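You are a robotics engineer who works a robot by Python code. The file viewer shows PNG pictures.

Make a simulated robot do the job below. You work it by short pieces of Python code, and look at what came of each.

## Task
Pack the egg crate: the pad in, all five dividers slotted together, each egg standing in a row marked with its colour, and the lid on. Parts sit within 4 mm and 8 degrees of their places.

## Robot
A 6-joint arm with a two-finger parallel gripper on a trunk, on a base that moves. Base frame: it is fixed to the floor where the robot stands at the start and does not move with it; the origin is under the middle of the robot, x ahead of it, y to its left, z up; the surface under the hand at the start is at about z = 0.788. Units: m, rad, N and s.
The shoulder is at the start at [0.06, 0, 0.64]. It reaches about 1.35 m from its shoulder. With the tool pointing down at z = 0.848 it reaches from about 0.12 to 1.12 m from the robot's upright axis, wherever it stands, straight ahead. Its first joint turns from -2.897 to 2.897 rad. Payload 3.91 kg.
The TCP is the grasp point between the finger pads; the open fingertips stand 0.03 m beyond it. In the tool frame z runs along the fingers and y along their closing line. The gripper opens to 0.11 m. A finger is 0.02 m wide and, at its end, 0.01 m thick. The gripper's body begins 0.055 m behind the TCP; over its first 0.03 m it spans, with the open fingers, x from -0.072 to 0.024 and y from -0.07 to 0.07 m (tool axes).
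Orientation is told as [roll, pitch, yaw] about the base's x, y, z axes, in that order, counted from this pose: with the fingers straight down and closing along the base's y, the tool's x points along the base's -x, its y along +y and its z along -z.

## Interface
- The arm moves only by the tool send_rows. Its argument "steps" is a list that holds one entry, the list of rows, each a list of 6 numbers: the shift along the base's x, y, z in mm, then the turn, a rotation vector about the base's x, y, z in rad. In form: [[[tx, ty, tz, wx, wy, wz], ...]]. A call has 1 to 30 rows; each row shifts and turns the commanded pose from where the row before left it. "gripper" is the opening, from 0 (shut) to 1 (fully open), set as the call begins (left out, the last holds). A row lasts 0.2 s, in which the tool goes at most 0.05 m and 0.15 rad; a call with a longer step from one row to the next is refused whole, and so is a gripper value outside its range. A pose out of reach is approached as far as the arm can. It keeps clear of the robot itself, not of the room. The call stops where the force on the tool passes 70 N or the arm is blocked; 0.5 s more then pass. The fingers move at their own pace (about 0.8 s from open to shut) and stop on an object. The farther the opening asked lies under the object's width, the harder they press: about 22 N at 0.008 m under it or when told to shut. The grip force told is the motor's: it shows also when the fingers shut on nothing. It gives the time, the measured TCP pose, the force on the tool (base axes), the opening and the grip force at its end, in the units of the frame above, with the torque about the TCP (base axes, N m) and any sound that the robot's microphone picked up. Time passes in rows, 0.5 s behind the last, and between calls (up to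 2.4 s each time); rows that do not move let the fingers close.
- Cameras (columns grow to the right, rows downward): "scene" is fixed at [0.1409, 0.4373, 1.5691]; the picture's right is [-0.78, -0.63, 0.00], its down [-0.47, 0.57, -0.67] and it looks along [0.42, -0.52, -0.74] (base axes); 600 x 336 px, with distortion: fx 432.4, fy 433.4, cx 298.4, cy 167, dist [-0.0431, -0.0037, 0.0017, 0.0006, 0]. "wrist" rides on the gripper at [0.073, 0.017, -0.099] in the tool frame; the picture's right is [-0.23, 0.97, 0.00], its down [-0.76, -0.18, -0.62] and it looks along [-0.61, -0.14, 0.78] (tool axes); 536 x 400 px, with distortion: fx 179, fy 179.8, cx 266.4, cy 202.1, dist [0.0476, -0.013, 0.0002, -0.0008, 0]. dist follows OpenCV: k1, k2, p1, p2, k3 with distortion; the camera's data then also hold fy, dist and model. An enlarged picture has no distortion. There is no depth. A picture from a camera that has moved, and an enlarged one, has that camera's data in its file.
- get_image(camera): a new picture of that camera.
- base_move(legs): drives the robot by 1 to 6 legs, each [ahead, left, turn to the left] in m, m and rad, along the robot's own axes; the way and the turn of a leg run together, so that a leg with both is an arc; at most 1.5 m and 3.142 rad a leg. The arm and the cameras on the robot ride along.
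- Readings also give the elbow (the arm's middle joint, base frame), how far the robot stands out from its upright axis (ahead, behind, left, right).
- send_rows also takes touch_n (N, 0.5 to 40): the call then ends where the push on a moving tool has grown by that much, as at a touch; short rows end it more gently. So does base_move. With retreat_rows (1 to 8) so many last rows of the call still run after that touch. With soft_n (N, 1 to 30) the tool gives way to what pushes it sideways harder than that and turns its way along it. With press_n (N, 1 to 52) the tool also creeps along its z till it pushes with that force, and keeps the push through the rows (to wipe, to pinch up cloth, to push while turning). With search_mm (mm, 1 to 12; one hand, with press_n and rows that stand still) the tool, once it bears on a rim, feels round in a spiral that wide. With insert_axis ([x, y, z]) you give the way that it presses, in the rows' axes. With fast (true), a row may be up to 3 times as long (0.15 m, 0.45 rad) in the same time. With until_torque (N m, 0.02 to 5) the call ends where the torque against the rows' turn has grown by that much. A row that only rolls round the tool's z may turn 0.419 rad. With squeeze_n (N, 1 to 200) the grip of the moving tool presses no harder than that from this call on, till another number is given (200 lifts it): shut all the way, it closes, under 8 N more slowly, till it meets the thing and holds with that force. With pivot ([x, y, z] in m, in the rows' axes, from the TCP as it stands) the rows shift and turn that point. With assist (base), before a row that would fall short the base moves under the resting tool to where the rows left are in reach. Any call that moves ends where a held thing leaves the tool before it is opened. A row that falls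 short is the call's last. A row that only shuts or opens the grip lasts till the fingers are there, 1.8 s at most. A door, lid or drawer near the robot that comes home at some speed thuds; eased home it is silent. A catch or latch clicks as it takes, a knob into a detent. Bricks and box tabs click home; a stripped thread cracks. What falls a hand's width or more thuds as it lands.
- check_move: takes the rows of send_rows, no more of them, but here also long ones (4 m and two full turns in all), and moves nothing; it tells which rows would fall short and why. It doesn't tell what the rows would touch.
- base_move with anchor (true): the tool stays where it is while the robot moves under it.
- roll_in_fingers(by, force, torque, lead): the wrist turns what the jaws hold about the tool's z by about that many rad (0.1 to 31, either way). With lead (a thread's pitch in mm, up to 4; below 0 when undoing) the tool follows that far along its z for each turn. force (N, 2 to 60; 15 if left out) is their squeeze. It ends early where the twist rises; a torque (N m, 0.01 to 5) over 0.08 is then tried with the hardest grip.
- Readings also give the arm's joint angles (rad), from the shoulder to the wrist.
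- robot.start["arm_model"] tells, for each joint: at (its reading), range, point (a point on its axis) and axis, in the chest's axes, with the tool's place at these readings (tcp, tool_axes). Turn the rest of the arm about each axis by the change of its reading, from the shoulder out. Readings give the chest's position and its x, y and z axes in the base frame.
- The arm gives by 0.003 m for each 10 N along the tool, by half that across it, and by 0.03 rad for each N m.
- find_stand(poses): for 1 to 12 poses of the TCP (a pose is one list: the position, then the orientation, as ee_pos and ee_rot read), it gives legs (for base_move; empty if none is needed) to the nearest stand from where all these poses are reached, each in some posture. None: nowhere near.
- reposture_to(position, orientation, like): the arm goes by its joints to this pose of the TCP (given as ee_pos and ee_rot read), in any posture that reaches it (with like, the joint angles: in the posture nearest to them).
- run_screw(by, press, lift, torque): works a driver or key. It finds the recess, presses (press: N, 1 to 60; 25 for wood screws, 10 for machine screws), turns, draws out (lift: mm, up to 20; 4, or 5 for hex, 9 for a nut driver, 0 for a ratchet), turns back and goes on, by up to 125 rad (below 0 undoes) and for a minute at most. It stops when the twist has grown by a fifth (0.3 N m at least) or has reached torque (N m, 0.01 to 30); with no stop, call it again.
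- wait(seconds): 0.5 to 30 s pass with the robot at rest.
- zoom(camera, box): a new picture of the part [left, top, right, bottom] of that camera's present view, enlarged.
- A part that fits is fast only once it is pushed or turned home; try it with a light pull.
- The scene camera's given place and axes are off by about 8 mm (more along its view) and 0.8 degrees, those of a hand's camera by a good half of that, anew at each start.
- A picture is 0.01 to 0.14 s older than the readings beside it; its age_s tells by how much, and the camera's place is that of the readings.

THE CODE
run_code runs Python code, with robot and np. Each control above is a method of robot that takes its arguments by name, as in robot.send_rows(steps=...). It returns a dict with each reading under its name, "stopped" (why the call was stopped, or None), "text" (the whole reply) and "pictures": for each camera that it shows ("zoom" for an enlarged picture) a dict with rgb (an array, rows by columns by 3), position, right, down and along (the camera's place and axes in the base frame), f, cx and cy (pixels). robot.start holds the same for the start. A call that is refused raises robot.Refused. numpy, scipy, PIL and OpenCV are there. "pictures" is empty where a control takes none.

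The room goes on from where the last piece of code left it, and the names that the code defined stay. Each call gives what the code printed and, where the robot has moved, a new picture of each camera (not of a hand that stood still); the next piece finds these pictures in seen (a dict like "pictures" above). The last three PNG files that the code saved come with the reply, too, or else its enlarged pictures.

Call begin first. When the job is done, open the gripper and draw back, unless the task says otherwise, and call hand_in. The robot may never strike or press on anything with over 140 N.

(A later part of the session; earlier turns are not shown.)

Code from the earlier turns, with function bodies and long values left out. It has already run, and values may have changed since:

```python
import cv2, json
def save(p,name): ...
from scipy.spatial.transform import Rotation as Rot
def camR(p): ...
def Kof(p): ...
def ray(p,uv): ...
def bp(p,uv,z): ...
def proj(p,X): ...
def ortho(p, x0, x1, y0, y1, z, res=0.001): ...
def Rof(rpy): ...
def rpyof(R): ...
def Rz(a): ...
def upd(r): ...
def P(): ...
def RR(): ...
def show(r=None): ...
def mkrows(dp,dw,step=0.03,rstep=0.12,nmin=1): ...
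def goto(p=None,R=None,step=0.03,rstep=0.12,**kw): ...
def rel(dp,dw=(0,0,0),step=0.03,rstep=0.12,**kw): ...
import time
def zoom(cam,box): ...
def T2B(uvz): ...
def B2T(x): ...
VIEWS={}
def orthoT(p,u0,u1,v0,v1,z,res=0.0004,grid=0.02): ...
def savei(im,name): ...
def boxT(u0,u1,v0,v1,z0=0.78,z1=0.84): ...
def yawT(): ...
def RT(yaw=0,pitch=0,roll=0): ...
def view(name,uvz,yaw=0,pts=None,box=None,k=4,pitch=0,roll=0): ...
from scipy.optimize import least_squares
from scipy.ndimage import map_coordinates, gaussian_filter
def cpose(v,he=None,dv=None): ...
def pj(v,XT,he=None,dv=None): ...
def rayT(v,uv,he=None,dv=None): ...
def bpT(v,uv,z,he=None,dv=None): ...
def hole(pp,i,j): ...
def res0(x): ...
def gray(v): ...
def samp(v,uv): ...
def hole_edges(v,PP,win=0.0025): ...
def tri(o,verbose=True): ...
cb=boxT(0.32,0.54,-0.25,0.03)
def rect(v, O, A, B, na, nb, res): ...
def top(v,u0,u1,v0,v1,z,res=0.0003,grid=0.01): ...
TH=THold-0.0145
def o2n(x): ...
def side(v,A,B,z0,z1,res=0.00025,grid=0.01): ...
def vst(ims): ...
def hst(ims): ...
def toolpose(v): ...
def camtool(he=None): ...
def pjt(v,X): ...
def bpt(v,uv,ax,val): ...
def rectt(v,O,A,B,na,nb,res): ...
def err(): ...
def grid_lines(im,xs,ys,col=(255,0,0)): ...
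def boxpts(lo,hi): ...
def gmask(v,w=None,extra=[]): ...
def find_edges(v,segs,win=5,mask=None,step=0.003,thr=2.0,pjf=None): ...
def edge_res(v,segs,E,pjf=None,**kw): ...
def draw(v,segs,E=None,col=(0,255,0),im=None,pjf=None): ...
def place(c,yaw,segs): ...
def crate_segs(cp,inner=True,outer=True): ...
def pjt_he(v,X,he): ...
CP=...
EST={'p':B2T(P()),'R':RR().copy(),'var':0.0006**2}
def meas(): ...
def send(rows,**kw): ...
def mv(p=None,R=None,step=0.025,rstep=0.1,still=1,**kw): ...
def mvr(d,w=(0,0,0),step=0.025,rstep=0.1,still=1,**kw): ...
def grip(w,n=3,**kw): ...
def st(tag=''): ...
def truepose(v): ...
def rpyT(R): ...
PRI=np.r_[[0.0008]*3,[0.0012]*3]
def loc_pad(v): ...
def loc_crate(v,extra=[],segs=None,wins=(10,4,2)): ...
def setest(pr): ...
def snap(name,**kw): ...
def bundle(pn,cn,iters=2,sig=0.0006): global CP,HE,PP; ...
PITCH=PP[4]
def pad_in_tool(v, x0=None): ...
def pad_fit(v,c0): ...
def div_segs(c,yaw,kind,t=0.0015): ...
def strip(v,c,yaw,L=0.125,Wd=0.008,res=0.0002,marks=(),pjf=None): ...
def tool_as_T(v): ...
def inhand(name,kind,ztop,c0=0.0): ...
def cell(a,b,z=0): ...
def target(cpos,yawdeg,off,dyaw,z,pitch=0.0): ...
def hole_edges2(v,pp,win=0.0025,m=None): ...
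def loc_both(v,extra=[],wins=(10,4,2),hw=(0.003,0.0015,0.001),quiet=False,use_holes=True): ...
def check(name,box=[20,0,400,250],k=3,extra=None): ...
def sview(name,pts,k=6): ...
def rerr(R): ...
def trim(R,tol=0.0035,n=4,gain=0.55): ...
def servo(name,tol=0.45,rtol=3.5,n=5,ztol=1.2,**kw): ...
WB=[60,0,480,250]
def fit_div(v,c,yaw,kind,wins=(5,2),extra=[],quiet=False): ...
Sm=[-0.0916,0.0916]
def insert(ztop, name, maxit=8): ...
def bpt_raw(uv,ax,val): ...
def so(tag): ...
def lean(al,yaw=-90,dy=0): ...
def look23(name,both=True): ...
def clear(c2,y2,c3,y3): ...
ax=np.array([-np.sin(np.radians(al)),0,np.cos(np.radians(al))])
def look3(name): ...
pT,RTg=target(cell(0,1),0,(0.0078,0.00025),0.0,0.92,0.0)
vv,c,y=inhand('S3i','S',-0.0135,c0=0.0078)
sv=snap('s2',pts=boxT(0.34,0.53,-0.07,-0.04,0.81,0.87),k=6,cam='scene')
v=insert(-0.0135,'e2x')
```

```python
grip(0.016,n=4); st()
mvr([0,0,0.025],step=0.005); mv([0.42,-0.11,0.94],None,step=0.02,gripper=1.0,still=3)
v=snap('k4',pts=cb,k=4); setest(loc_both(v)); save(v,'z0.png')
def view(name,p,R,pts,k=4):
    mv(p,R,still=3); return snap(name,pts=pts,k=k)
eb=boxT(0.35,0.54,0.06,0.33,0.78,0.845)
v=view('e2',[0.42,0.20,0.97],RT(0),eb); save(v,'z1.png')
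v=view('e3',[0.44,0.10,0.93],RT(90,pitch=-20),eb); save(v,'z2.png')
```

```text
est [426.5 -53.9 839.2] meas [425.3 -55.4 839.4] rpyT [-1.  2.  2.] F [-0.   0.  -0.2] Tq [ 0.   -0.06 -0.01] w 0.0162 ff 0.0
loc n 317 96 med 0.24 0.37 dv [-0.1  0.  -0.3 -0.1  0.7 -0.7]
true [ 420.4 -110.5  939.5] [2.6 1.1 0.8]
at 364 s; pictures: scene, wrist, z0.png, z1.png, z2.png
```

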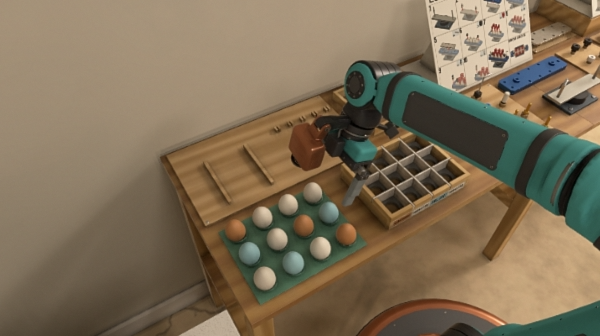

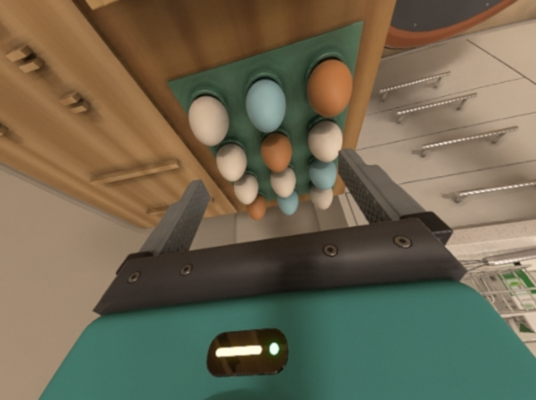

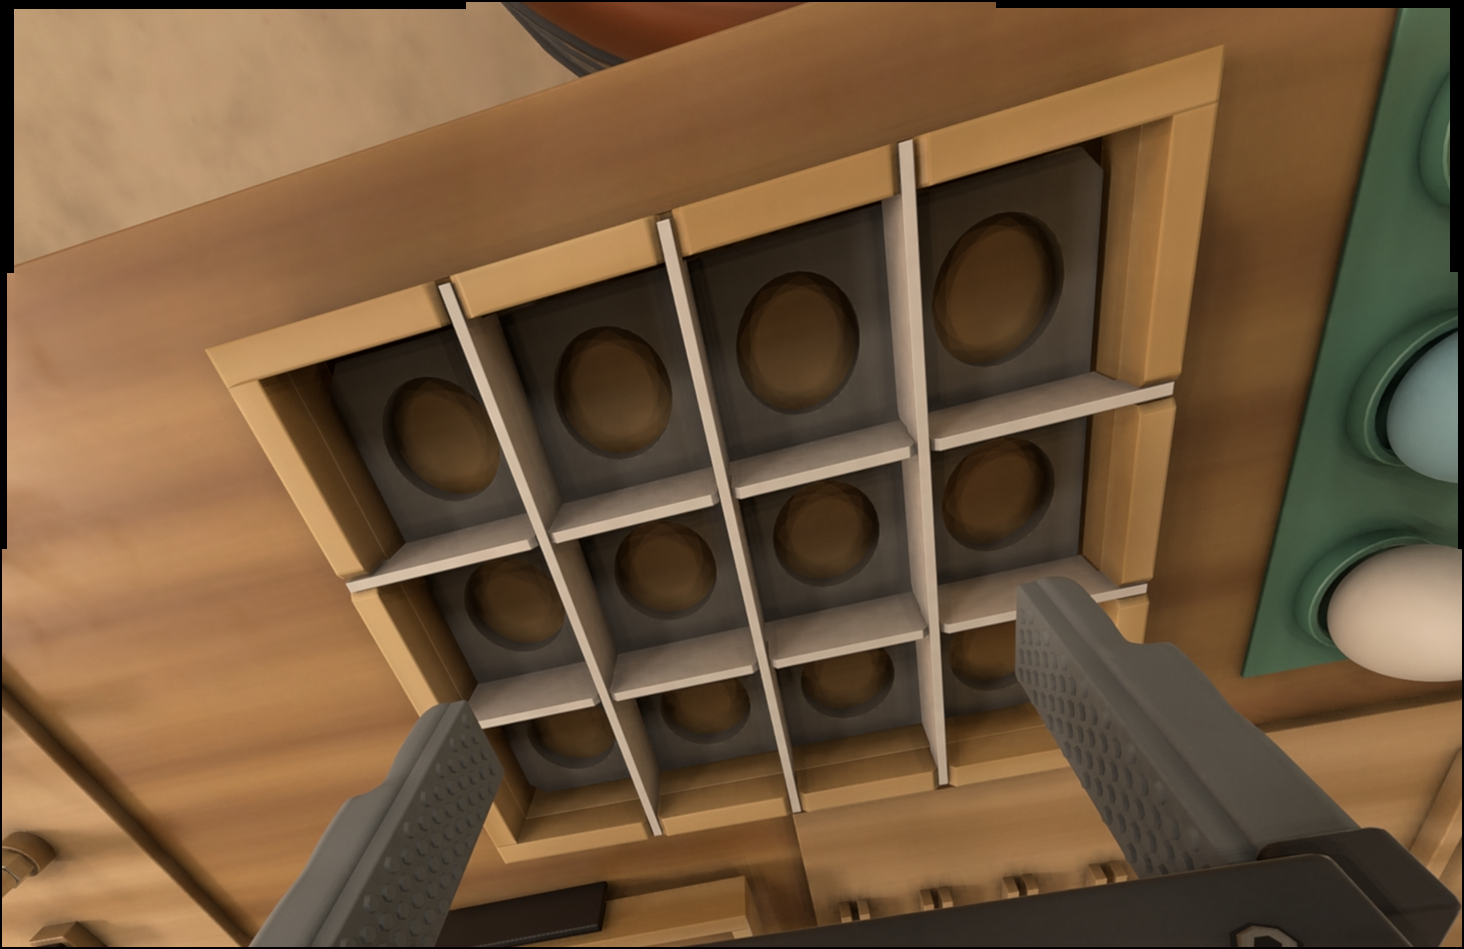

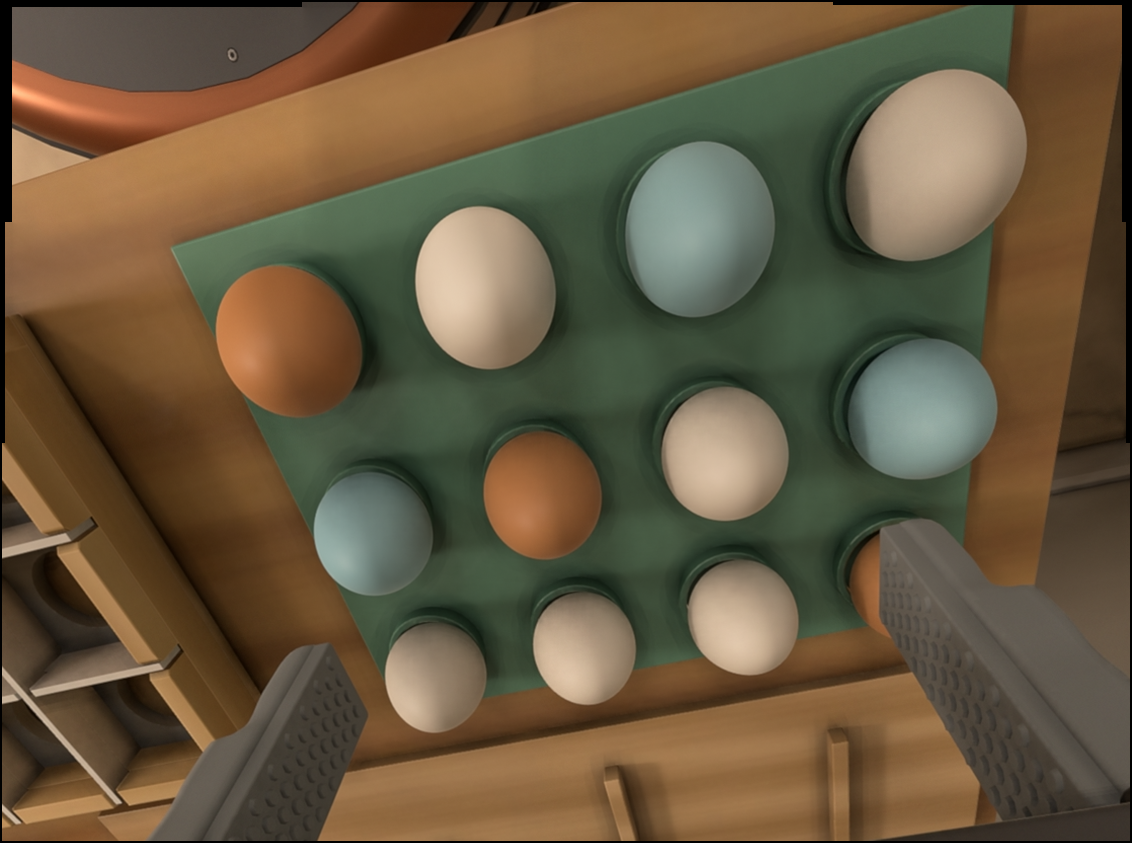

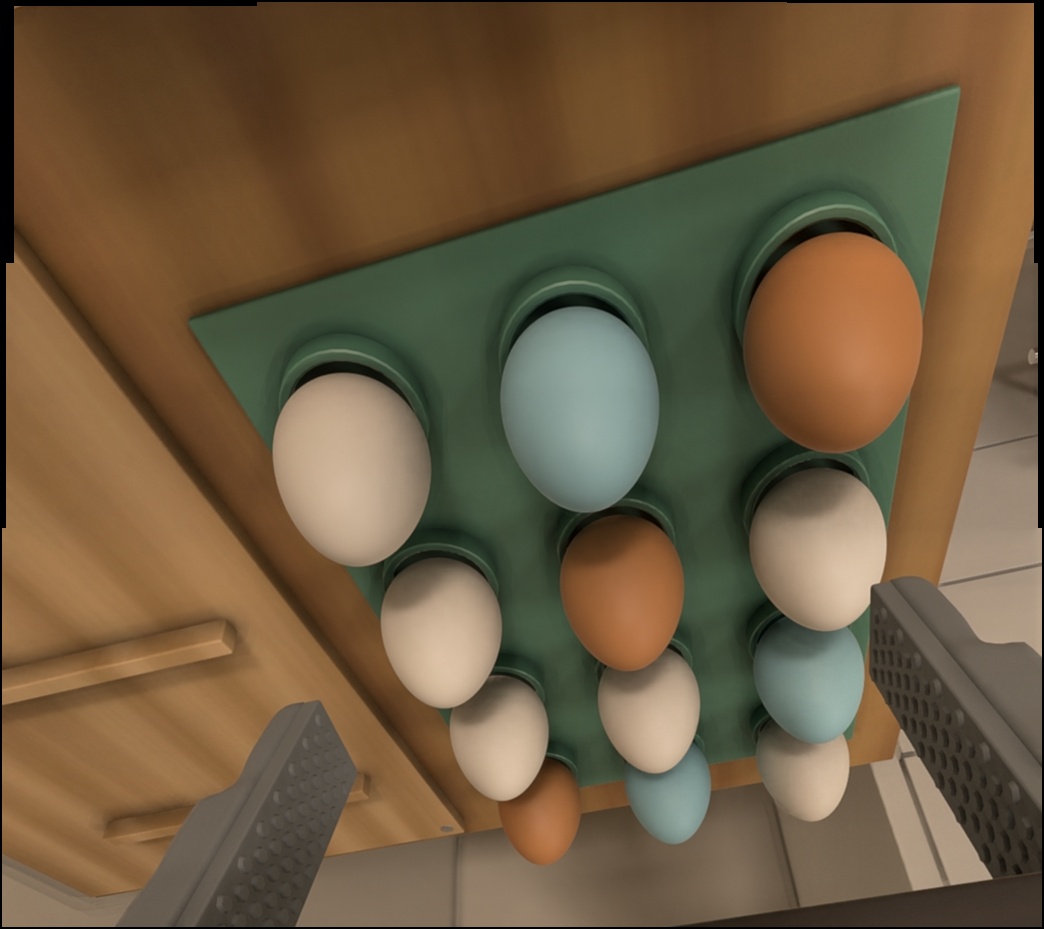

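```python
TT=np.sin(np.linspace(-np.pi/2,np.pi/2,61)); AA=np.linspace(0,2*np.pi,72,endpoint=False)
def egg_pts(e,tilt=(0,0)):
    u,v,zc,a,b,k=e[:6]
    r=a*np.sqrt(np.clip(1-TT**2,0,1))*(1-k*TT)
    Q=np.stack([np.outer(r,np.cos(AA)),np.outer(r,np.sin(AA)),np.outer(b*TT,np.ones(len(AA)))],-1).reshape(-1,3)
    if tilt[0] or tilt[1]: Q=Q@Rot.from_rotvec([tilt[0],tilt[1],0]).as_matrix().T
    return Q+[u,v,zc]
NA=np.linspace(0,2*np.pi,60,endpoint=False); NN=np.c_[np.cos(NA),np.sin(NA)]
def egg_edges(v,e,win,m=None,tilt=(0,0),thr=3):
    uv=pj(v,egg_pts(e,tilt)); D=uv@NN.T; H,W=v['rgb'].shape[:2]; out=[]
    s=np.arange(-win-1,win+1.01,0.25)
    for i,n in enumerate(NN):
        q=uv[np.argmax(D[:,i])]
        if not(win+4<q[0]<W-win-4 and win+4<q[1]<H-win-4): continue
        if m is not None and m[int(q[1]),int(q[0])]: continue
        d=np.array([-n[1],n[0]])
        prof=np.mean([samp(v,q+np.outer(s,n)+o*d) for o in (-1,0,1)],0)
        g=np.linalg.norm(np.gradient(gaussian_filter(prof,(1.5,0)),axis=0),axis=1)*4
        j=4+np.argmax(g[4:-4])
        if g[j]<thr or j==4 or j==len(g)-5: continue
        lo,hi=max(j-4,0),min(j+5,len(g)); ww=np.clip(g[lo:hi]-0.5*g[j],0,None)
        out.append((i,q@n+(ww*s[lo:hi]).sum()/ww.sum()))
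    return np.array(out).reshape(-1,2)
def egg_res(v,e,E,tilt=(0,0),dv=None):
    if len(E)==0: return np.zeros(0)
    return (pj(v,egg_pts(e,tilt),dv=dv)@NN[E[:,0].astype(int)].T).max(0)-E[:,1]
def draw_egg(v,e,im,tilt=(0,0),col=(0,255,0)):
    h=cv2.convexHull((pj(v,egg_pts(e,tilt))*16).astype(np.int32)); cv2.polylines(im,[h],True,col,1,cv2.LINE_AA,4); return im
c2d={(0,0):(289,341),(0,1):(485,288),(0,2):(700,229),(0,3):(936,165),(1,0):(373,533),(1,1):(542,495),(1,2):(725,453),(1,3):(922,408),(2,0):(436,677),(2,1):(584,648),(2,2):(743,617)}
c3d={(0,0):(833,342),(1,0):(580,409),(2,0):(352,470),(0,1):(818,549),(1,1):(622,593),(2,1):(441,633)}
for k in c3d: print(k,tri({'e2':c2d[k],'e3':c3d[k]}))
```

```text
(0, 0) (array([0.3686, 0.109 , 0.8081]), array([0.0004, 0.0004]))
(1, 0) (array([0.435 , 0.1091, 0.8084]), array([0.0002, 0.0002]))
(2, 0) (array([0.5015, 0.1093, 0.809 ]), array([0.0002, 0.0002]))
(0, 1) (array([0.3689, 0.1753, 0.8096]), array([0.0001, 0.0001]))
(1, 1) (array([0.435 , 0.1754, 0.81  ]), array([0.0001, 0.0001]))
(2, 1) (array([0.501 , 0.1752, 0.8104]), array([0.0001, 0.0001]))
at 364 s; pictures: none, as the robot has not moved
```

```python
EG={(i,j):np.array([0.3688+0.0662*i,0.1091+0.0662*j,0.809,0.0195,0.026,0.08]) for i in range(3) for j in range(4)}
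ev=['e1','e2','e3']; MK={n:gmask(VIEWS[n]) for n in ev}
for n in ev: VIEWS[n]['dv']=np.zeros(6)
def occl(n,key):
    v=VIEWS[n]; m=MK[n].copy(); c=B2T(cpose(v)[0]); d0=np.linalg.norm(EG[key][:3]-c)
    for k,e in EG.items():
        if k!=key and np.linalg.norm(e[:3]-c)<d0:
            e2=e.copy(); e2[3:5]+=0.001
            cv2.fillConvexPoly(m,cv2.convexHull(pj(v,egg_pts(e2)).astype(np.int32)),1)
    return m
for win in (8,4,2.5):
    EE={}
    for key in EG:
        E={n:egg_edges(VIEWS[n],EG[key],win,occl(n,key)) for n in ev}; EE[key]=E
        f=lambda e: np.concatenate([egg_res(VIEWS[n],e,E[n]) for n in ev]+[[(e[5]-0.08)/0.05,(e[4]-0.026)/0.005]])
        s=least_squares(f,EG[key],x_scale=[0.001]*5+[0.02],loss='soft_l1'); EG[key]=s.x
    for n in ev:
        s=least_squares(lambda dv: np.concatenate([egg_res(VIEWS[n],EG[k],EE[k][n],dv=dv) for k in EG]+[dv/PRI*2]),VIEWS[n]['dv'],x_scale=0.001,loss='soft_l1'); VIEWS[n]['dv']=s.x
for k,e in EG.items(): print(k,(e*1000).round(1),[len(EE[k][n]) for n in ev],[np.median(np.abs(egg_res(VIEWS[n],e,EE[k][n]))).round(2) for n in ev if len(EE[k][n])],'bottom',round((e[2]-e[4])*1000,1),'top',round((e[2]+e[4])*1000,1))
for n in ev: print(VIEWS[n]['dv']*1000)
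im=VIEWS['e3']['rgb'].copy()
for e in EG.values(): draw_egg(VIEWS['e3'],e,im)
savei(im,'z0.png')
```

```text
(0, 0) [369.8 109.3 809.3  21.2  25.3  65.7] [60, 60, 25] [np.float64(0.23), np.float64(0.29), np.float64(0.58)] bottom 784.0 top 834.6
(0, 1) [369.9 174.9 811.2  21.   28.6 175.8] [51, 60, 43] [np.float64(0.25), np.float64(0.38), np.float64(0.26)] bottom 782.6 top 839.9
(0, 2) [369.9 240.7 811.6  21.1  29.3 137.6] [18, 54, 37] [np.float64(0.44), np.float64(0.6), np.float64(0.41)] bottom 782.3 top 840.8
(0, 3) [369.3 307.4 810.7  20.3  30.  157.2] [8, 32, 36] [np.float64(0.88), np.float64(0.81), np.float64(0.79)] bottom 780.7 top 840.6
(1, 0) [435.6 109.2 811.4  21.   26.2 180.5] [60, 60, 38] [np.float64(0.24), np.float64(0.52), np.float64(0.5)] bottom 785.2 top 837.7
(1, 1) [435.5 174.9 812.   20.9  29.5 194. ] [60, 60, 49] [np.float64(0.41), np.float64(0.82), np.float64(0.2)] bottom 782.6 top 841.5
(1, 2) [435.6 240.6 812.   21.1  29.4 173.8] [60, 60, 46] [np.float64(0.62), np.float64(0.74), np.float64(0.25)] bottom 782.6 top 841.4
(1, 3) [435.6 307.2 808.1  20.8  32.3  42.8] [41, 52, 37] [np.float64(0.54), np.float64(0.5), np.float64(0.49)] bottom 775.9 top 840.4
(2, 0) [501.3 109.2 812.2  21.   27.2 219.8] [60, 60, 43] [np.float64(0.46), np.float64(0.66), np.float64(0.78)] bottom 785.0 top 839.4
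(2, 1) [501.2 174.9 811.   21.1  28.3 144.6] [60, 60, 49] [np.float64(0.72), np.float64(0.97), np.float64(0.32)] bottom 782.7 top 839.3
(2, 2) [500.9 240.6 812.1  21.   29.1 154.4] [60, 60, 51] [np.float64(0.75), np.float64(0.98), np.float64(0.49)] bottom 783.0 top 841.2
(2, 3) [501.  306.6 809.6  20.9  31.1  78.4] [44, 4, 38] [np.float64(0.61), np.float64(0.59), np.float64(0.48)] bottom 778.5 top 840.7
[-0.0371  0.0724 -0.2079 -0.0708  0.1762 -0.2501]
[-0.1949 -0.4721 -0.0791  1.4495  0.2189  0.1337]
[ 0.5942  0.0054 -0.6611  1.5847 -1.4919  0.4838]
at 364 s; pictures: z0.png
```

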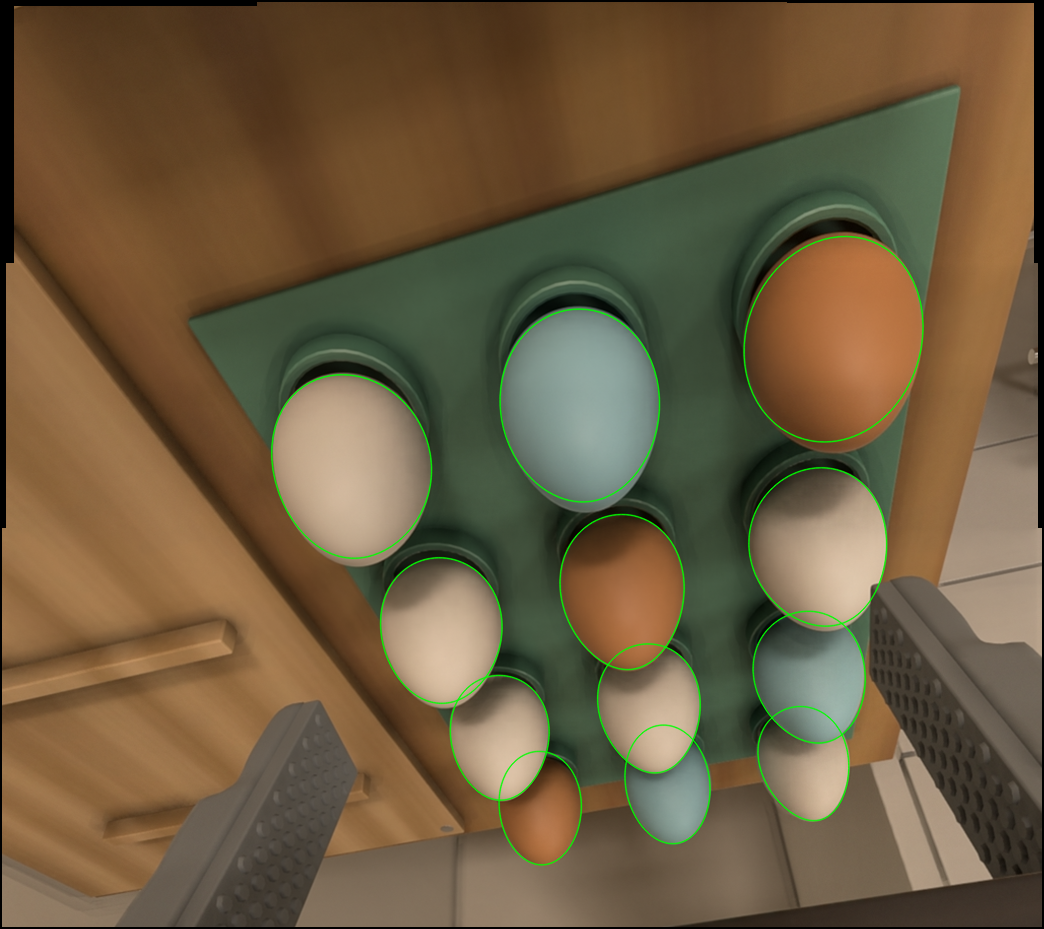

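```python
def egg_prof(sh):
    a,b1,b2,k=sh
    z=np.where(TT<0,b1*TT,b2*TT); r=a*np.sqrt(np.clip(1-TT**2,0,1))*(1-k*np.clip(TT,0,1)**2)
    return r,z
def egg_pts(e,tilt=(0,0)):
    r,z=egg_prof(e[3:7])
    Q=np.stack([np.outer(r,np.cos(AA)),np.outer(r,np.sin(AA)),np.outer(z,np.ones(len(AA)))],-1).reshape(-1,3)
    if tilt[0] or tilt[1]: Q=Q@Rot.from_rotvec([tilt[0],tilt[1],0]).as_matrix().T
    return Q+e[:3]
keys=list(EG); XY=np.array([EG[k][:2] for k in keys]); SH=np.array([0.8075,0.021,0.0245,0.0335,0.0])
for win in (6,3,2):
    EG={k:np.r_[XY[i],SH] for i,k in enumerate(keys)}
    EE={k:{n:egg_edges(VIEWS[n],EG[k],win,occl(n,k)) for n in ev} for k in keys}
    def f(x):
        o=[egg_res(VIEWS[n],np.r_[x[23+2*i:25+2*i],x[:5]],EE[k][n],dv=x[5+6*q:11+6*q]) for i,k in enumerate(keys) for q,n in enumerate(ev)]
        return np.concatenate(o+[x[5:23]/np.tile(PRI,3)*2])
    s=least_squares(f,np.r_[SH,np.concatenate([VIEWS[n]['dv'] for n in ev]),XY.ravel()],x_scale=np.r_[[0.001]*4,0.02,[0.001]*42],loss='soft_l1',max_nfev=12)
    SH=s.x[:5]; XY=s.x[23:].reshape(-1,2)
    for q,n in enumerate(ev): VIEWS[n]['dv']=s.x[5+6*q:11+6*q]
    print(SH*1000,np.median(np.abs(s.fun)))
EG={k:np.r_[XY[i],SH] for i,k in enumerate(keys)}
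print(XY*1000)
r,z=egg_prof(SH[1:]); 
for h in (-0.02,-0.016,-0.01,0,0.004,0.008,0.012,0.014,0.016): print(h,np.interp(h,z,r)*1000,np.degrees(np.arctan((np.interp(h+0.001,z,r)-np.interp(h-0.001,z,r))/0.002)))
im=VIEWS['e3']['rgb'].copy()
for e in EG.values(): draw_egg(VIEWS['e3'],e,im)
savei(im,'z0.png')
```

```text
[807.6379  21.2391  24.2153  35.646  184.0169] 0.6892953934564616
[807.4436  21.2836  24.4364  35.5658 198.4766] 0.5988548884971578
[806.8586  21.3144  24.1915  35.7454 199.2023] 0.45507965306768483
[[369.6771 109.0735]
 [369.7033 174.9942]
 [369.7546 240.5831]
 [369.7691 306.5861]
 [435.3373 109.0368]
 [435.3105 175.0109]
 [435.3381 240.5579]
 [435.3246 305.9815]
 [500.9612 109.079 ]
 [500.9253 174.9602]
 [500.889  240.547 ]
 [500.8269 305.9109]]
-0.02 11.978725151827378 52.51126243877407
-0.016 15.980572506867619 37.87957549706584
-0.01 19.404209014909572 21.679673339598157
0 21.314352964183758 0.035792060491556116
0.004 21.12273636664323 -5.308965140179507
0.008 20.55800609191003 -10.544954594622784
0.012 19.61732215171261 -15.865470189400849
0.014 19.004400441885085 -18.442309313669938
0.016 18.295006658506264 -20.93301787440632
at 364 s; pictures: z0.png
```

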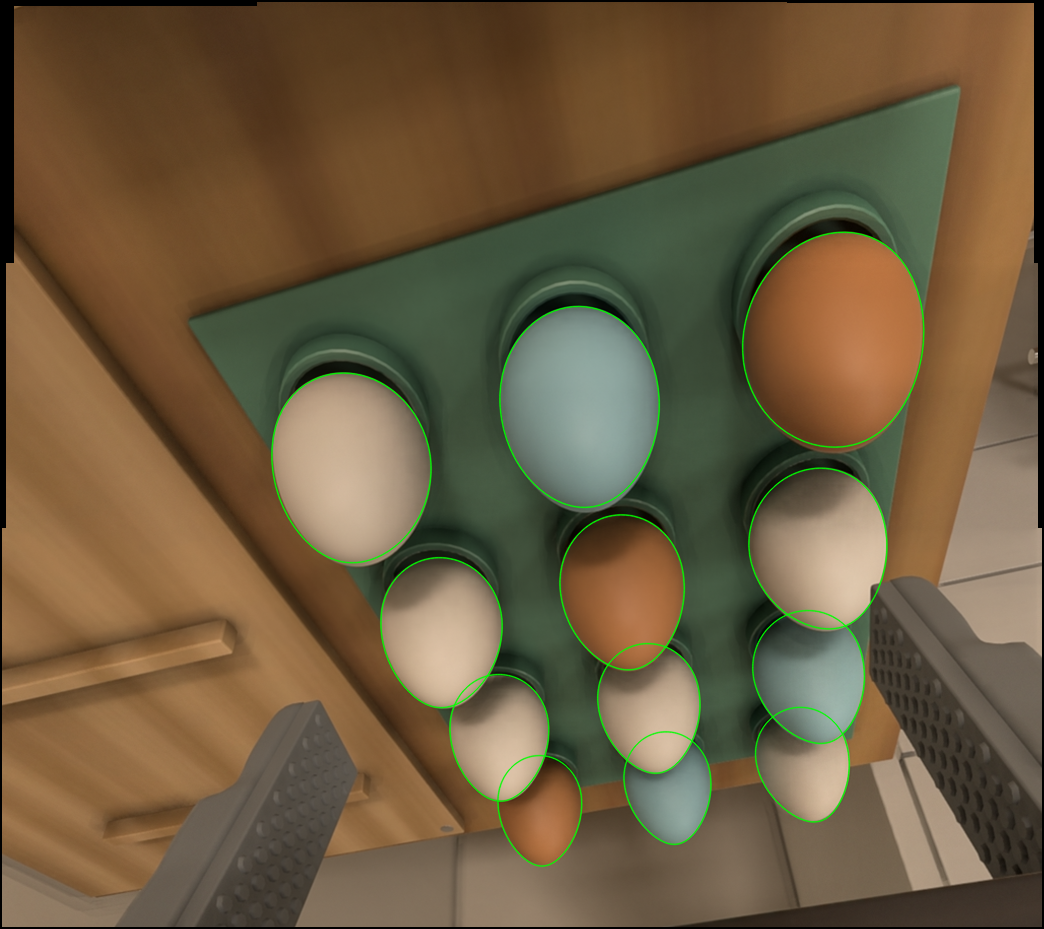

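```python
def fit_shape(SH,wins=(6,4,2.5,2.5)):
    global EG,EE,XY
    for win in wins:
        EG={k:np.r_[XY[i],SH] for i,k in enumerate(keys)}
        EE={k:{n:egg_edges(VIEWS[n],EG[k],win,occl(n,k)) for n in ev} for k in keys}
        def f(x):
            g=x[23:27]; xy=[g[:2]+(Rz(g[3])@[(k[0]-1)*g[2],(k[1]-1.5)*g[2],0])[:2] for k in keys]
            o=[egg_res(VIEWS[n],np.r_[xy[i],x[:5]],EE[k][n],dv=x[5+6*q:11+6*q]) for i,k in enumerate(keys) for q,n in enumerate(ev)]
            f.xy=np.array(xy); return np.concatenate(o+[x[5:23]/np.tile(PRI,3)])
        s=least_squares(f,np.r_[SH,np.concatenate([VIEWS[n]['dv'] for n in ev]),0.4353,0.2077,0.0656,0],x_scale=np.r_[[0.001]*4,0.02,[0.001]*22],loss='cauchy',max_nfev=25)
        f(s.x); SH=s.x[:5]; XY=f.xy
        for q,n in enumerate(ev): VIEWS[n]['dv']=s.x[5+6*q:11+6*q]
        print(SH*1000,s.x[23:]*1000,np.median(np.abs(s.fun)),len(s.fun))
    EG={k:np.r_[XY[i],SH] for i,k in enumerate(keys)}
    return SH
SH=fit_shape(np.array([0.807,0.021,0.0245,0.036,0.05]))
for n in ev: print(VIEWS[n]['dv']*1000)
r,z=egg_prof(SH[1:]); 
for h in (-0.016,0,0.004,0.008,0.012,0.014,0.016): print(h,np.interp(h,z,r)*1000,np.degrees(np.arctan((np.interp(h+0.001,z,r)-np.interp(h-0.001,z,r))/0.002)))
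im=VIEWS['e3']['rgb'].copy()
for e in EG.values(): draw_egg(VIEWS['e3'],e,im)
savei(im[200:850,230:950],'z0.png')
```

```text
[806.0732  21.3668  23.7747  36.1354 184.232 ] [435.3127 208.3487  65.7623  -0.2842] 0.5605774377548967 1896
[805.6009  21.4245  24.3617  35.8245 220.3838] [435.2823 208.4196  65.9062  -0.3842] 0.5041992374630979 1864
[804.9069  21.4754  24.3515  35.9073 240.438 ] [435.4007 208.6762  66.079   -0.3989] 0.4262925866980254 1756
[804.7796  21.4969  24.5651  35.814  267.2986] [435.4371 208.6397  66.1318  -0.4078] 0.41084621860545667 1751
[ 0.0132  0.2361  0.4253  3.2409  0.4194 -0.2435]
[-0.4931 -0.4936  0.0638  6.0417  0.6143  0.6067]
[ 0.4559  0.1449 -0.6823 -0.16    0.2164 -0.5067]
-0.016 16.302093300077708 36.9920096125713
0 21.496886561796593 -0.03402968082788885
0.004 21.285877945222207 -5.842911735623495
0.008 20.665217471678844 -11.544996517858955
0.012 19.636429718628992 -17.186269233210275
0.014 18.969635034845673 -19.89316771806083
0.016 18.20146512361171 -22.436385519846752
at 364 s; pictures: z0.png
```

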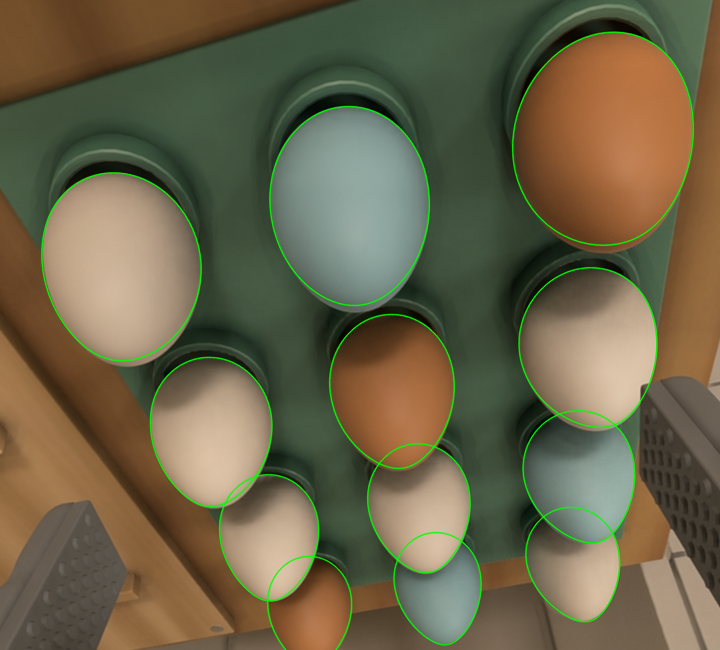

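```python
def view(name,p,R,pts,k=4):
    mv(p,R,still=3); upd(robot.wait(seconds=0.7)); return snap(name,pts=pts,k=k)
mv([0.42,0.15,0.95],RT(20))
v=view('e4',[0.37,0.18,0.92],RT(0,pitch=-25),eb); save(v,'z0.png')
mv([0.42,0.25,0.95],RT(-45))
v=view('e5',[0.44,0.30,0.92],RT(-90,pitch=-25),eb); save(v,'z1.png')
```

```text
at 375 s; pictures: scene, wrist, z0.png, z1.png
```

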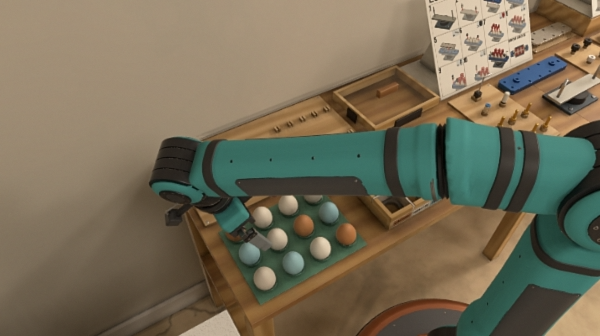

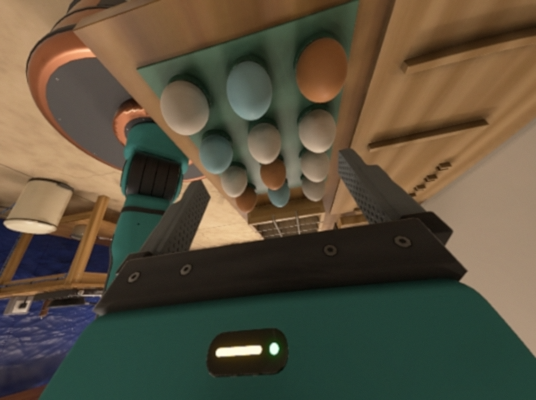

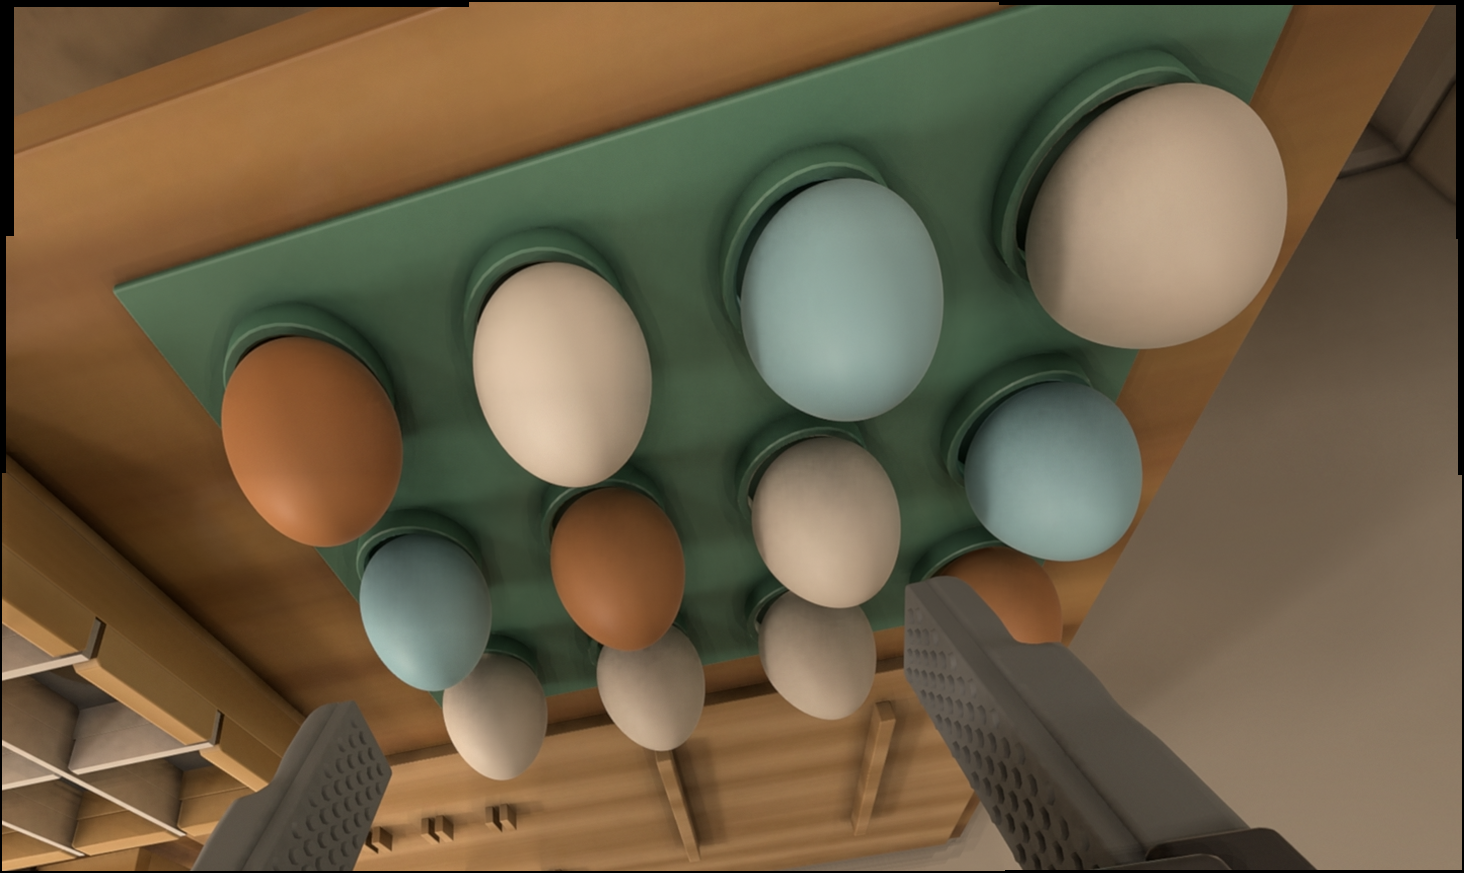

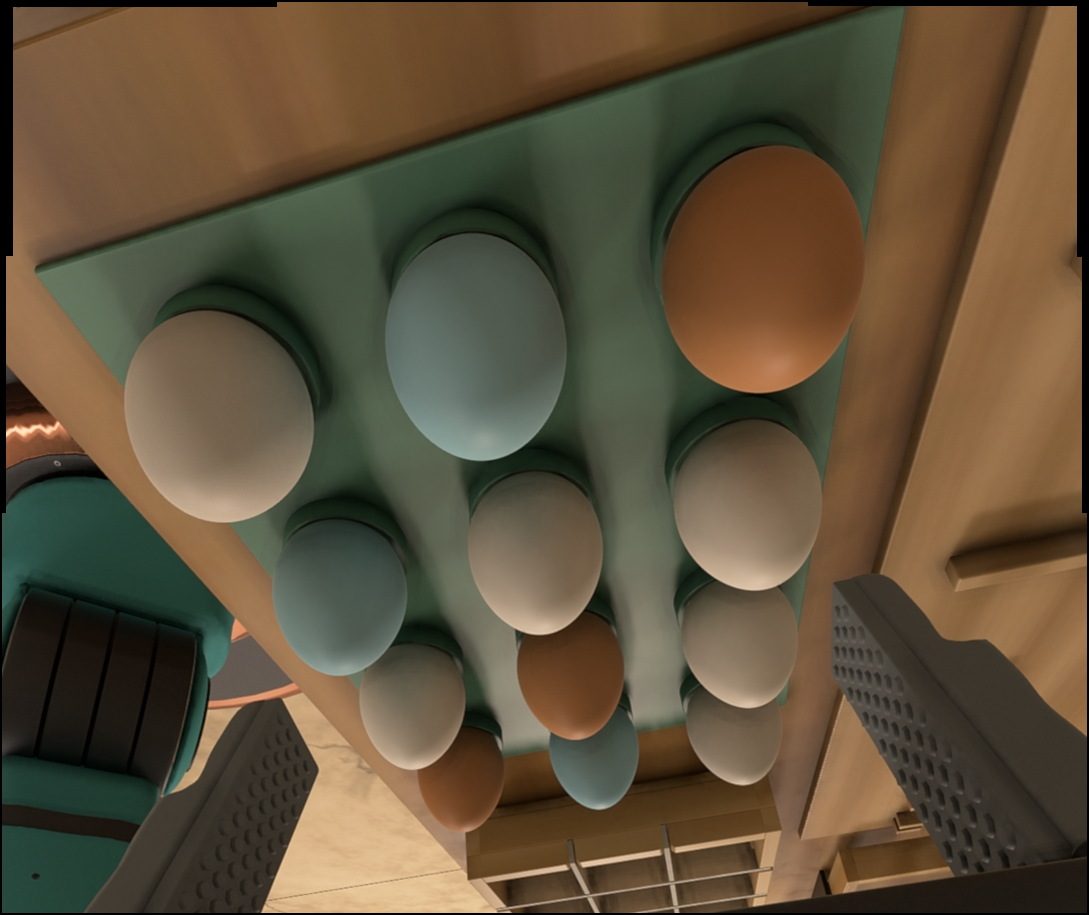

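```python
ev=['e1','e2','e3','e4','e5']; MK={n:gmask(VIEWS[n]) for n in ev}
for n in ev: VIEWS[n]['dv']=np.zeros(6)
TT=np.sin(np.linspace(-np.pi/2,np.pi/2,41)); AA=np.linspace(0,2*np.pi,48,endpoint=False)
SH=np.array([0.0211,0.025,0.033,0.05])
EP_={k:np.r_[XY[i],0.808,-0.08,0.0] for i,k in enumerate(keys)}   # u,v,z,tilt_u,tilt_v
def eg(k,x=None,sh=None):
    x=EP_[k] if x is None else x; return np.r_[x[:3],SH if sh is None else sh],x[3:5]
def occl(n,key):
    v=VIEWS[n]; m=MK[n].copy(); c=B2T(cpose(v)[0]); d0=np.linalg.norm(EP_[key][:3]-c)
    for k in EP_:
        if k!=key and np.linalg.norm(EP_[k][:3]-c)<d0:
            e2,t=eg(k); e2[3:6]+=0.001
            cv2.fillConvexPoly(m,cv2.convexHull(pj(v,egg_pts(e2,t)).astype(np.int32)),1)
    return m
from scipy.sparse import lil_matrix
t0=time.time()
for win in (9,5,3,2.5):
    EE={k:{n:egg_edges(VIEWS[n],eg(k)[0],win,occl(n,k),eg(k)[1]) for n in ev} for k in keys}
    nv=len(ev); o0=4+6*nv
    def f(x):
        o=[]
        for i,k in enumerate(keys):
            e,t=eg(k,x[o0+5*i:o0+5*i+5],x[:4]); Q=egg_pts(e,t)
            for q,n in enumerate(ev):
                E=EE[k][n]
                if len(E): o.append((pj(VIEWS[n],Q,dv=x[4+6*q:10+6*q])@NN[E[:,0].astype(int)].T).max(0)-E[:,1])
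        return np.concatenate(o+[x[4:o0]/np.tile(PRI,nv)*2])
    x0=np.r_[SH,np.concatenate([VIEWS[n]['dv'] for n in ev]),np.concatenate([EP_[k] for k in keys])]
    sp=lil_matrix((len(f(x0)),len(x0)),dtype=int); r0=0
    for i,k in enumerate(keys):
        for q,n in enumerate(ev):
            L=len(EE[k][n]); sp[r0:r0+L,:4]=1; sp[r0:r0+L,4+6*q:10+6*q]=1; sp[r0:r0+L,o0+5*i:o0+5*i+5]=1; r0+=L
    for j in range(6*nv): sp[r0+j,4+j]=1
    s=least_squares(f,x0,jac_sparsity=sp,x_scale=np.r_[[0.001]*3,0.03,[0.001]*(6*nv),[0.001,0.001,0.001,0.03,0.03]*12],loss='soft_l1',max_nfev=25,tr_options=dict(atol=1e-10,btol=1e-10))
    SH=s.x[:4]
    for q,n in enumerate(ev): VIEWS[n]['dv']=s.x[4+6*q:10+6*q]
    for i,k in enumerate(keys): EP_[k]=s.x[o0+5*i:o0+5*i+5]
    print(SH*1000,np.median(np.abs(s.fun)),len(s.fun),time.time()-t0)
for k in keys: print(k,(EP_[k][:3]*1000).round(1),np.degrees(EP_[k][3:]).round(1))
for n in ev: print((VIEWS[n]['dv']*1000).round(1))
im=VIEWS['e3']['rgb'].copy()
for k in keys: draw_egg(VIEWS['e3'],eg(k)[0],im,eg(k)[1])
savei(im[200:850,230:950],'z0.png')
```

```text
[ 21.3365  23.6506  34.0329 122.8987] 0.22918329605352028 3104 8.140444040298462
[ 21.3817  23.8095  33.8893 126.5757] 0.2035213095813333 3178 12.81008529663086
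[ 21.3882  23.5984  33.9479 124.8351] 0.20362302325135762 3180 16.370760440826416
[ 21.3905  23.5052  33.966  123.3985] 0.20481222521749487 3174 20.55016040802002
(0, 0) [369.4 108.8 805.7] [-7.8  0.6]
(0, 1) [369.4 174.7 805.7] [-7.8  0.3]
(0, 2) [369.5 240.5 805.6] [-7.7  0.4]
(0, 3) [369.5 306.4 805.5] [-7.6  0.3]
(1, 0) [435.2 108.8 805.7] [-7.7  0.3]
(1, 1) [435.3 174.7 805.7] [-7.6  0.2]
(1, 2) [435.3 240.5 805.6] [-7.5  0.2]
(1, 3) [435.4 306.4 805.6] [-7.7  0.1]
(2, 0) [501.1 108.8 805.8] [-7.6 -0.1]
(2, 1) [501.1 174.6 805.7] [-7.5 -0. ]
(2, 2) [501.2 240.5 805.7] [-7.5 -0.2]
(2, 3) [501.2 306.4 805.5] [-7.1 -0.5]
[-0.4  0.1 -0.1  0.5  0.1 -0.3]
[-0.6  0.  -0.2  0.3  0.3  0.5]
[ 0.1 -0.1 -0.1 -0.1 -0.4 -0.5]
[ 0.3 -0.   0.  -0.1  0.6  0.3]
[ 0.3 -0.   1.  -1.1 -0.2  0. ]
at 375 s; pictures: z0.png
```

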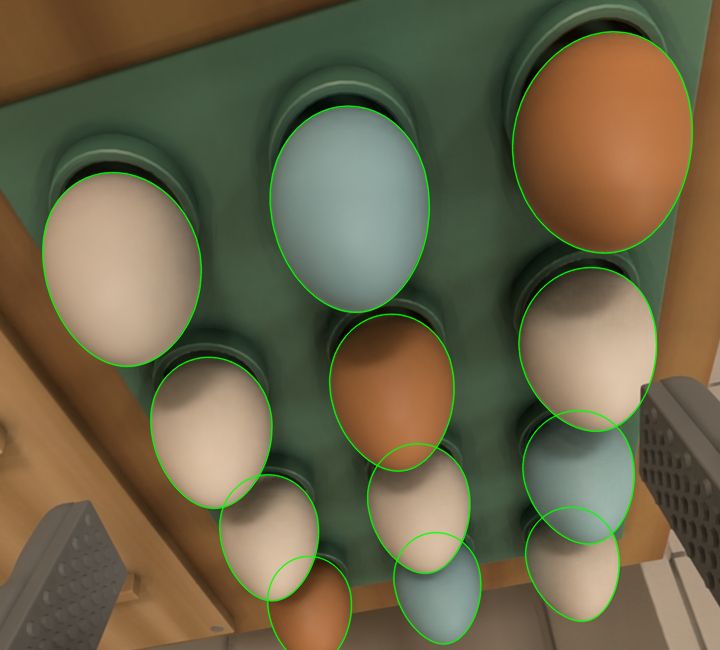

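```python
# model of the seated dividers, for locating the hand over the crate
DV=[]
v=VIEWS['k4']
for a in (-0.5,0.5):
    c,y=fit_div(VIEWS['k3'],cell(a,0,CP[2]-0.0005),-np.pi/2,'L'); DV.append(('L',c,y))
for b_ in (-1,0,1):
    c,y=fit_div(v,cell(0,b_,CP[2]-0.0005),0,'S'); DV.append(('S',c,y))
def grid_segs():
    S=[]
    for kind,c,y in DV:
        xs=[((j-2)*PITCH+0.006,(j-1)*PITCH-0.006) for j in range(4)] if kind=='L' else [((j-1.5)*PITCH+0.004,(j-0.5)*PITCH-0.004) for j in range(3)]
        S+=list(place(c,y,[[[a,s*0.0015,0],[b,s*0.0015,0]] for a,b in xs for s in (-1,1)]))
    return np.array(S)
COL={(0,0):'brown',(0,1):'white',(0,2):'blue',(0,3):'white',(1,0):'blue',(1,1):'brown',(1,2):'white',(1,3):'blue',(2,0):'white',(2,1):'white',(2,2):'white',(2,3):'brown'}
EYAW=-45
LEAN=np.array([np.radians(-7.6),np.radians(0.1),0]); EAX=Rot.from_rotvec(LEAN).apply([0,0,1])
Regg=Rz(TH)@Rot.from_rotvec(LEAN).as_matrix()@Rz(-TH)@RT(EYAW)
def fit_egg(v,c,tilt,free_tilt=False,wins=(10,4,2.5),m=None,zs=None,quiet=False):
    x=np.r_[c,tilt[:2]]; m=gmask(v) if m is None else m; x0=x.copy()
    for win in wins:
        E=egg_edges(v,np.r_[x[:3],SH],win,m,x[3:5])
        f=lambda x: np.r_[egg_res(v,np.r_[x[:3],SH],E,x[3:5])/0.5,(x[3:5]-x0[3:5])/(0.3 if free_tilt else 0.002),(x[2]-x0[2])/(zs or 0.01)]
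        s=least_squares(f,x,x_scale=[0.001]*3+[0.03]*2,loss='cauchy'); x=s.x
    if not quiet: print('egg n',len(E),'med',(np.median(np.abs(s.fun[:-3]))*0.5).round(2),'c',(x[:3]*1000).round(1),'tilt',np.degrees(x[3:]).round(1))
    return x
EBOX=[190,95,335,225]
def egg_rel(name,c0,free_tilt=False,wins=(14,5,2.5)):
    v=snap(name,box=EBOX,k=3.2); vv=tool_as_T(v)
    x=fit_egg(vv,c0,np.zeros(2),free_tilt,wins)
    v['x']=x; v['im']=draw_egg(vv,np.r_[x[:3],SH],vv['rgb'].copy(),x[3:]); return v
key=(2,0); H=0.015; C=EP_[key][:3]
mv([0.47,0.20,0.94],RT(EYAW),gripper=0.047/0.11)
mv(C+EAX*0.085,Regg); trim(Regg,tol=0.007,n=2)
mv(C+EAX*(H+0.03),None,step=0.005,touch_n=2); st()
v=egg_rel('eg',[0,0,-0.03-H],True); savei(v['im'],'z0.png')
```

```text
div n 105 med 0.07 c [ 407.3 -109.8  825.6] yaw -1569.9 score 60
div n 69 med 0.15 c [ 462.6 -109.8  825.6] yaw -1568.4 score 60
div n 116 med 0.17 c [ 435.  -165.1  825.6] yaw -1.7 score 60
div n 114 med 0.15 c [ 435.  -110.   825.6] yaw 0.8 score 60
div n 118 med 0.28 c [435.  -54.4 825.6] yaw -0.4 score 53
trim [ 1.9  1.5 -1.3]
 est [501.4 114.2 850.7] meas [501.6 113.7 850.9] rpyT [ -95.  -90. -782.] F [ 0.1 -0.3 -0.7] Tq [ 0.04 -0.02 -0.05] w 0.0473 ff 0.0
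egg n 54 med 0.16 c [  0.6   0.7 -47.3] tilt [0.7 1. ]
at 381 s; pictures: scene, wrist, z0.png
```

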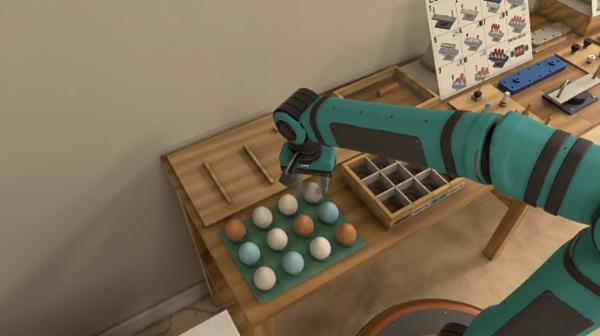

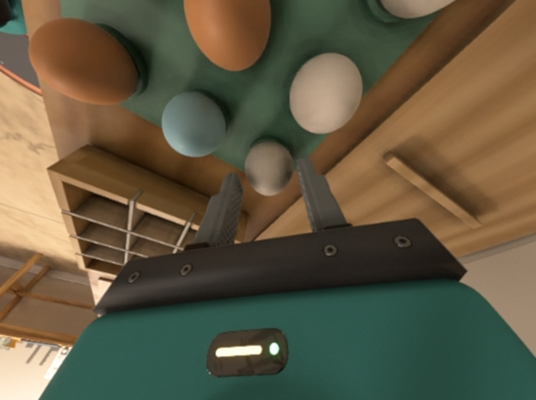

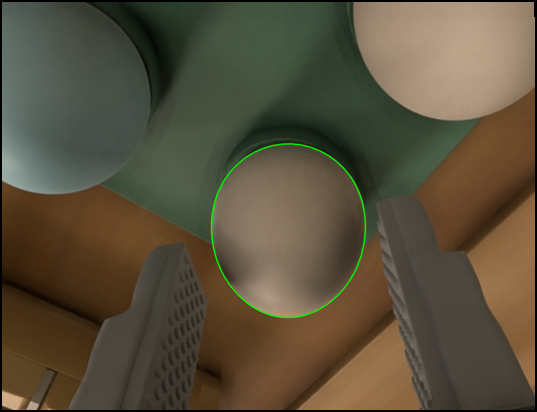

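```python
TRAY=list(keys)
def loc_tray(v,use=None):
    v['dv']=np.zeros(6); m=gmask(v); use=use or TRAY; c=B2T(cpose(v)[0])
    ms={}
    for key in use:
        mm=m.copy(); d0=np.linalg.norm(EP_[key][:3]-c)
        for k in TRAY:
            if k!=key and np.linalg.norm(EP_[k][:3]-c)<d0:
                e2,t=eg(k); e2[3:6]+=0.002; q=pj(v,egg_pts(e2,t))
                if np.abs(q).max()<1e4: cv2.fillConvexPoly(mm,cv2.convexHull(q.astype(np.int32)),1)
        ms[key]=mm
    for win in (9,4,2.5):
        EE={k:egg_edges(v,eg(k)[0],win,ms[k],eg(k)[1]) for k in use}; Q={k:egg_pts(*eg(k)) for k in use if len(EE[k])}
        f=lambda dv: np.concatenate([((pj(v,Q[k],dv=dv)@NN[EE[k][:,0].astype(int)].T).max(0)-EE[k][:,1])/0.7 for k in Q]+[dv/PRI])
        s=least_squares(f,v['dv'],x_scale=0.001,loss='cauchy'); v['dv']=s.x
    print('tray n',len(s.fun)-6,'med',(np.median(np.abs(s.fun[:-6]))*0.7).round(2),'dv',(s.x*1000).round(1))
    return truepose(v)
def rel_tool(X): 
    d=(Rz(-TH)@EST['R']).T@(np.array(X)-EST['p']); return d*[-1,1,-1]
v=snap('et',box=[20,0,430,225],k=2.5); setest(loc_tray(v)); print(rel_tool(C)*1000)
im=v['rgb'].copy()
for k in TRAY:
    if np.abs(pj(v,egg_pts(*eg(k)))).max()<1e4: draw_egg(v,eg(k)[0],im,eg(k)[1])
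savei(im,'z0.png')
```

```text
tray n 274 med 0.23 dv [-0.2  0.9  0.  -0.9  1.7 -0.5]
true [500.5 114.6 851.9] [ -98.1  -89.5 -782.4]
[  0.3673   0.8725 -46.4804]
at 381 s; pictures: z0.png
```

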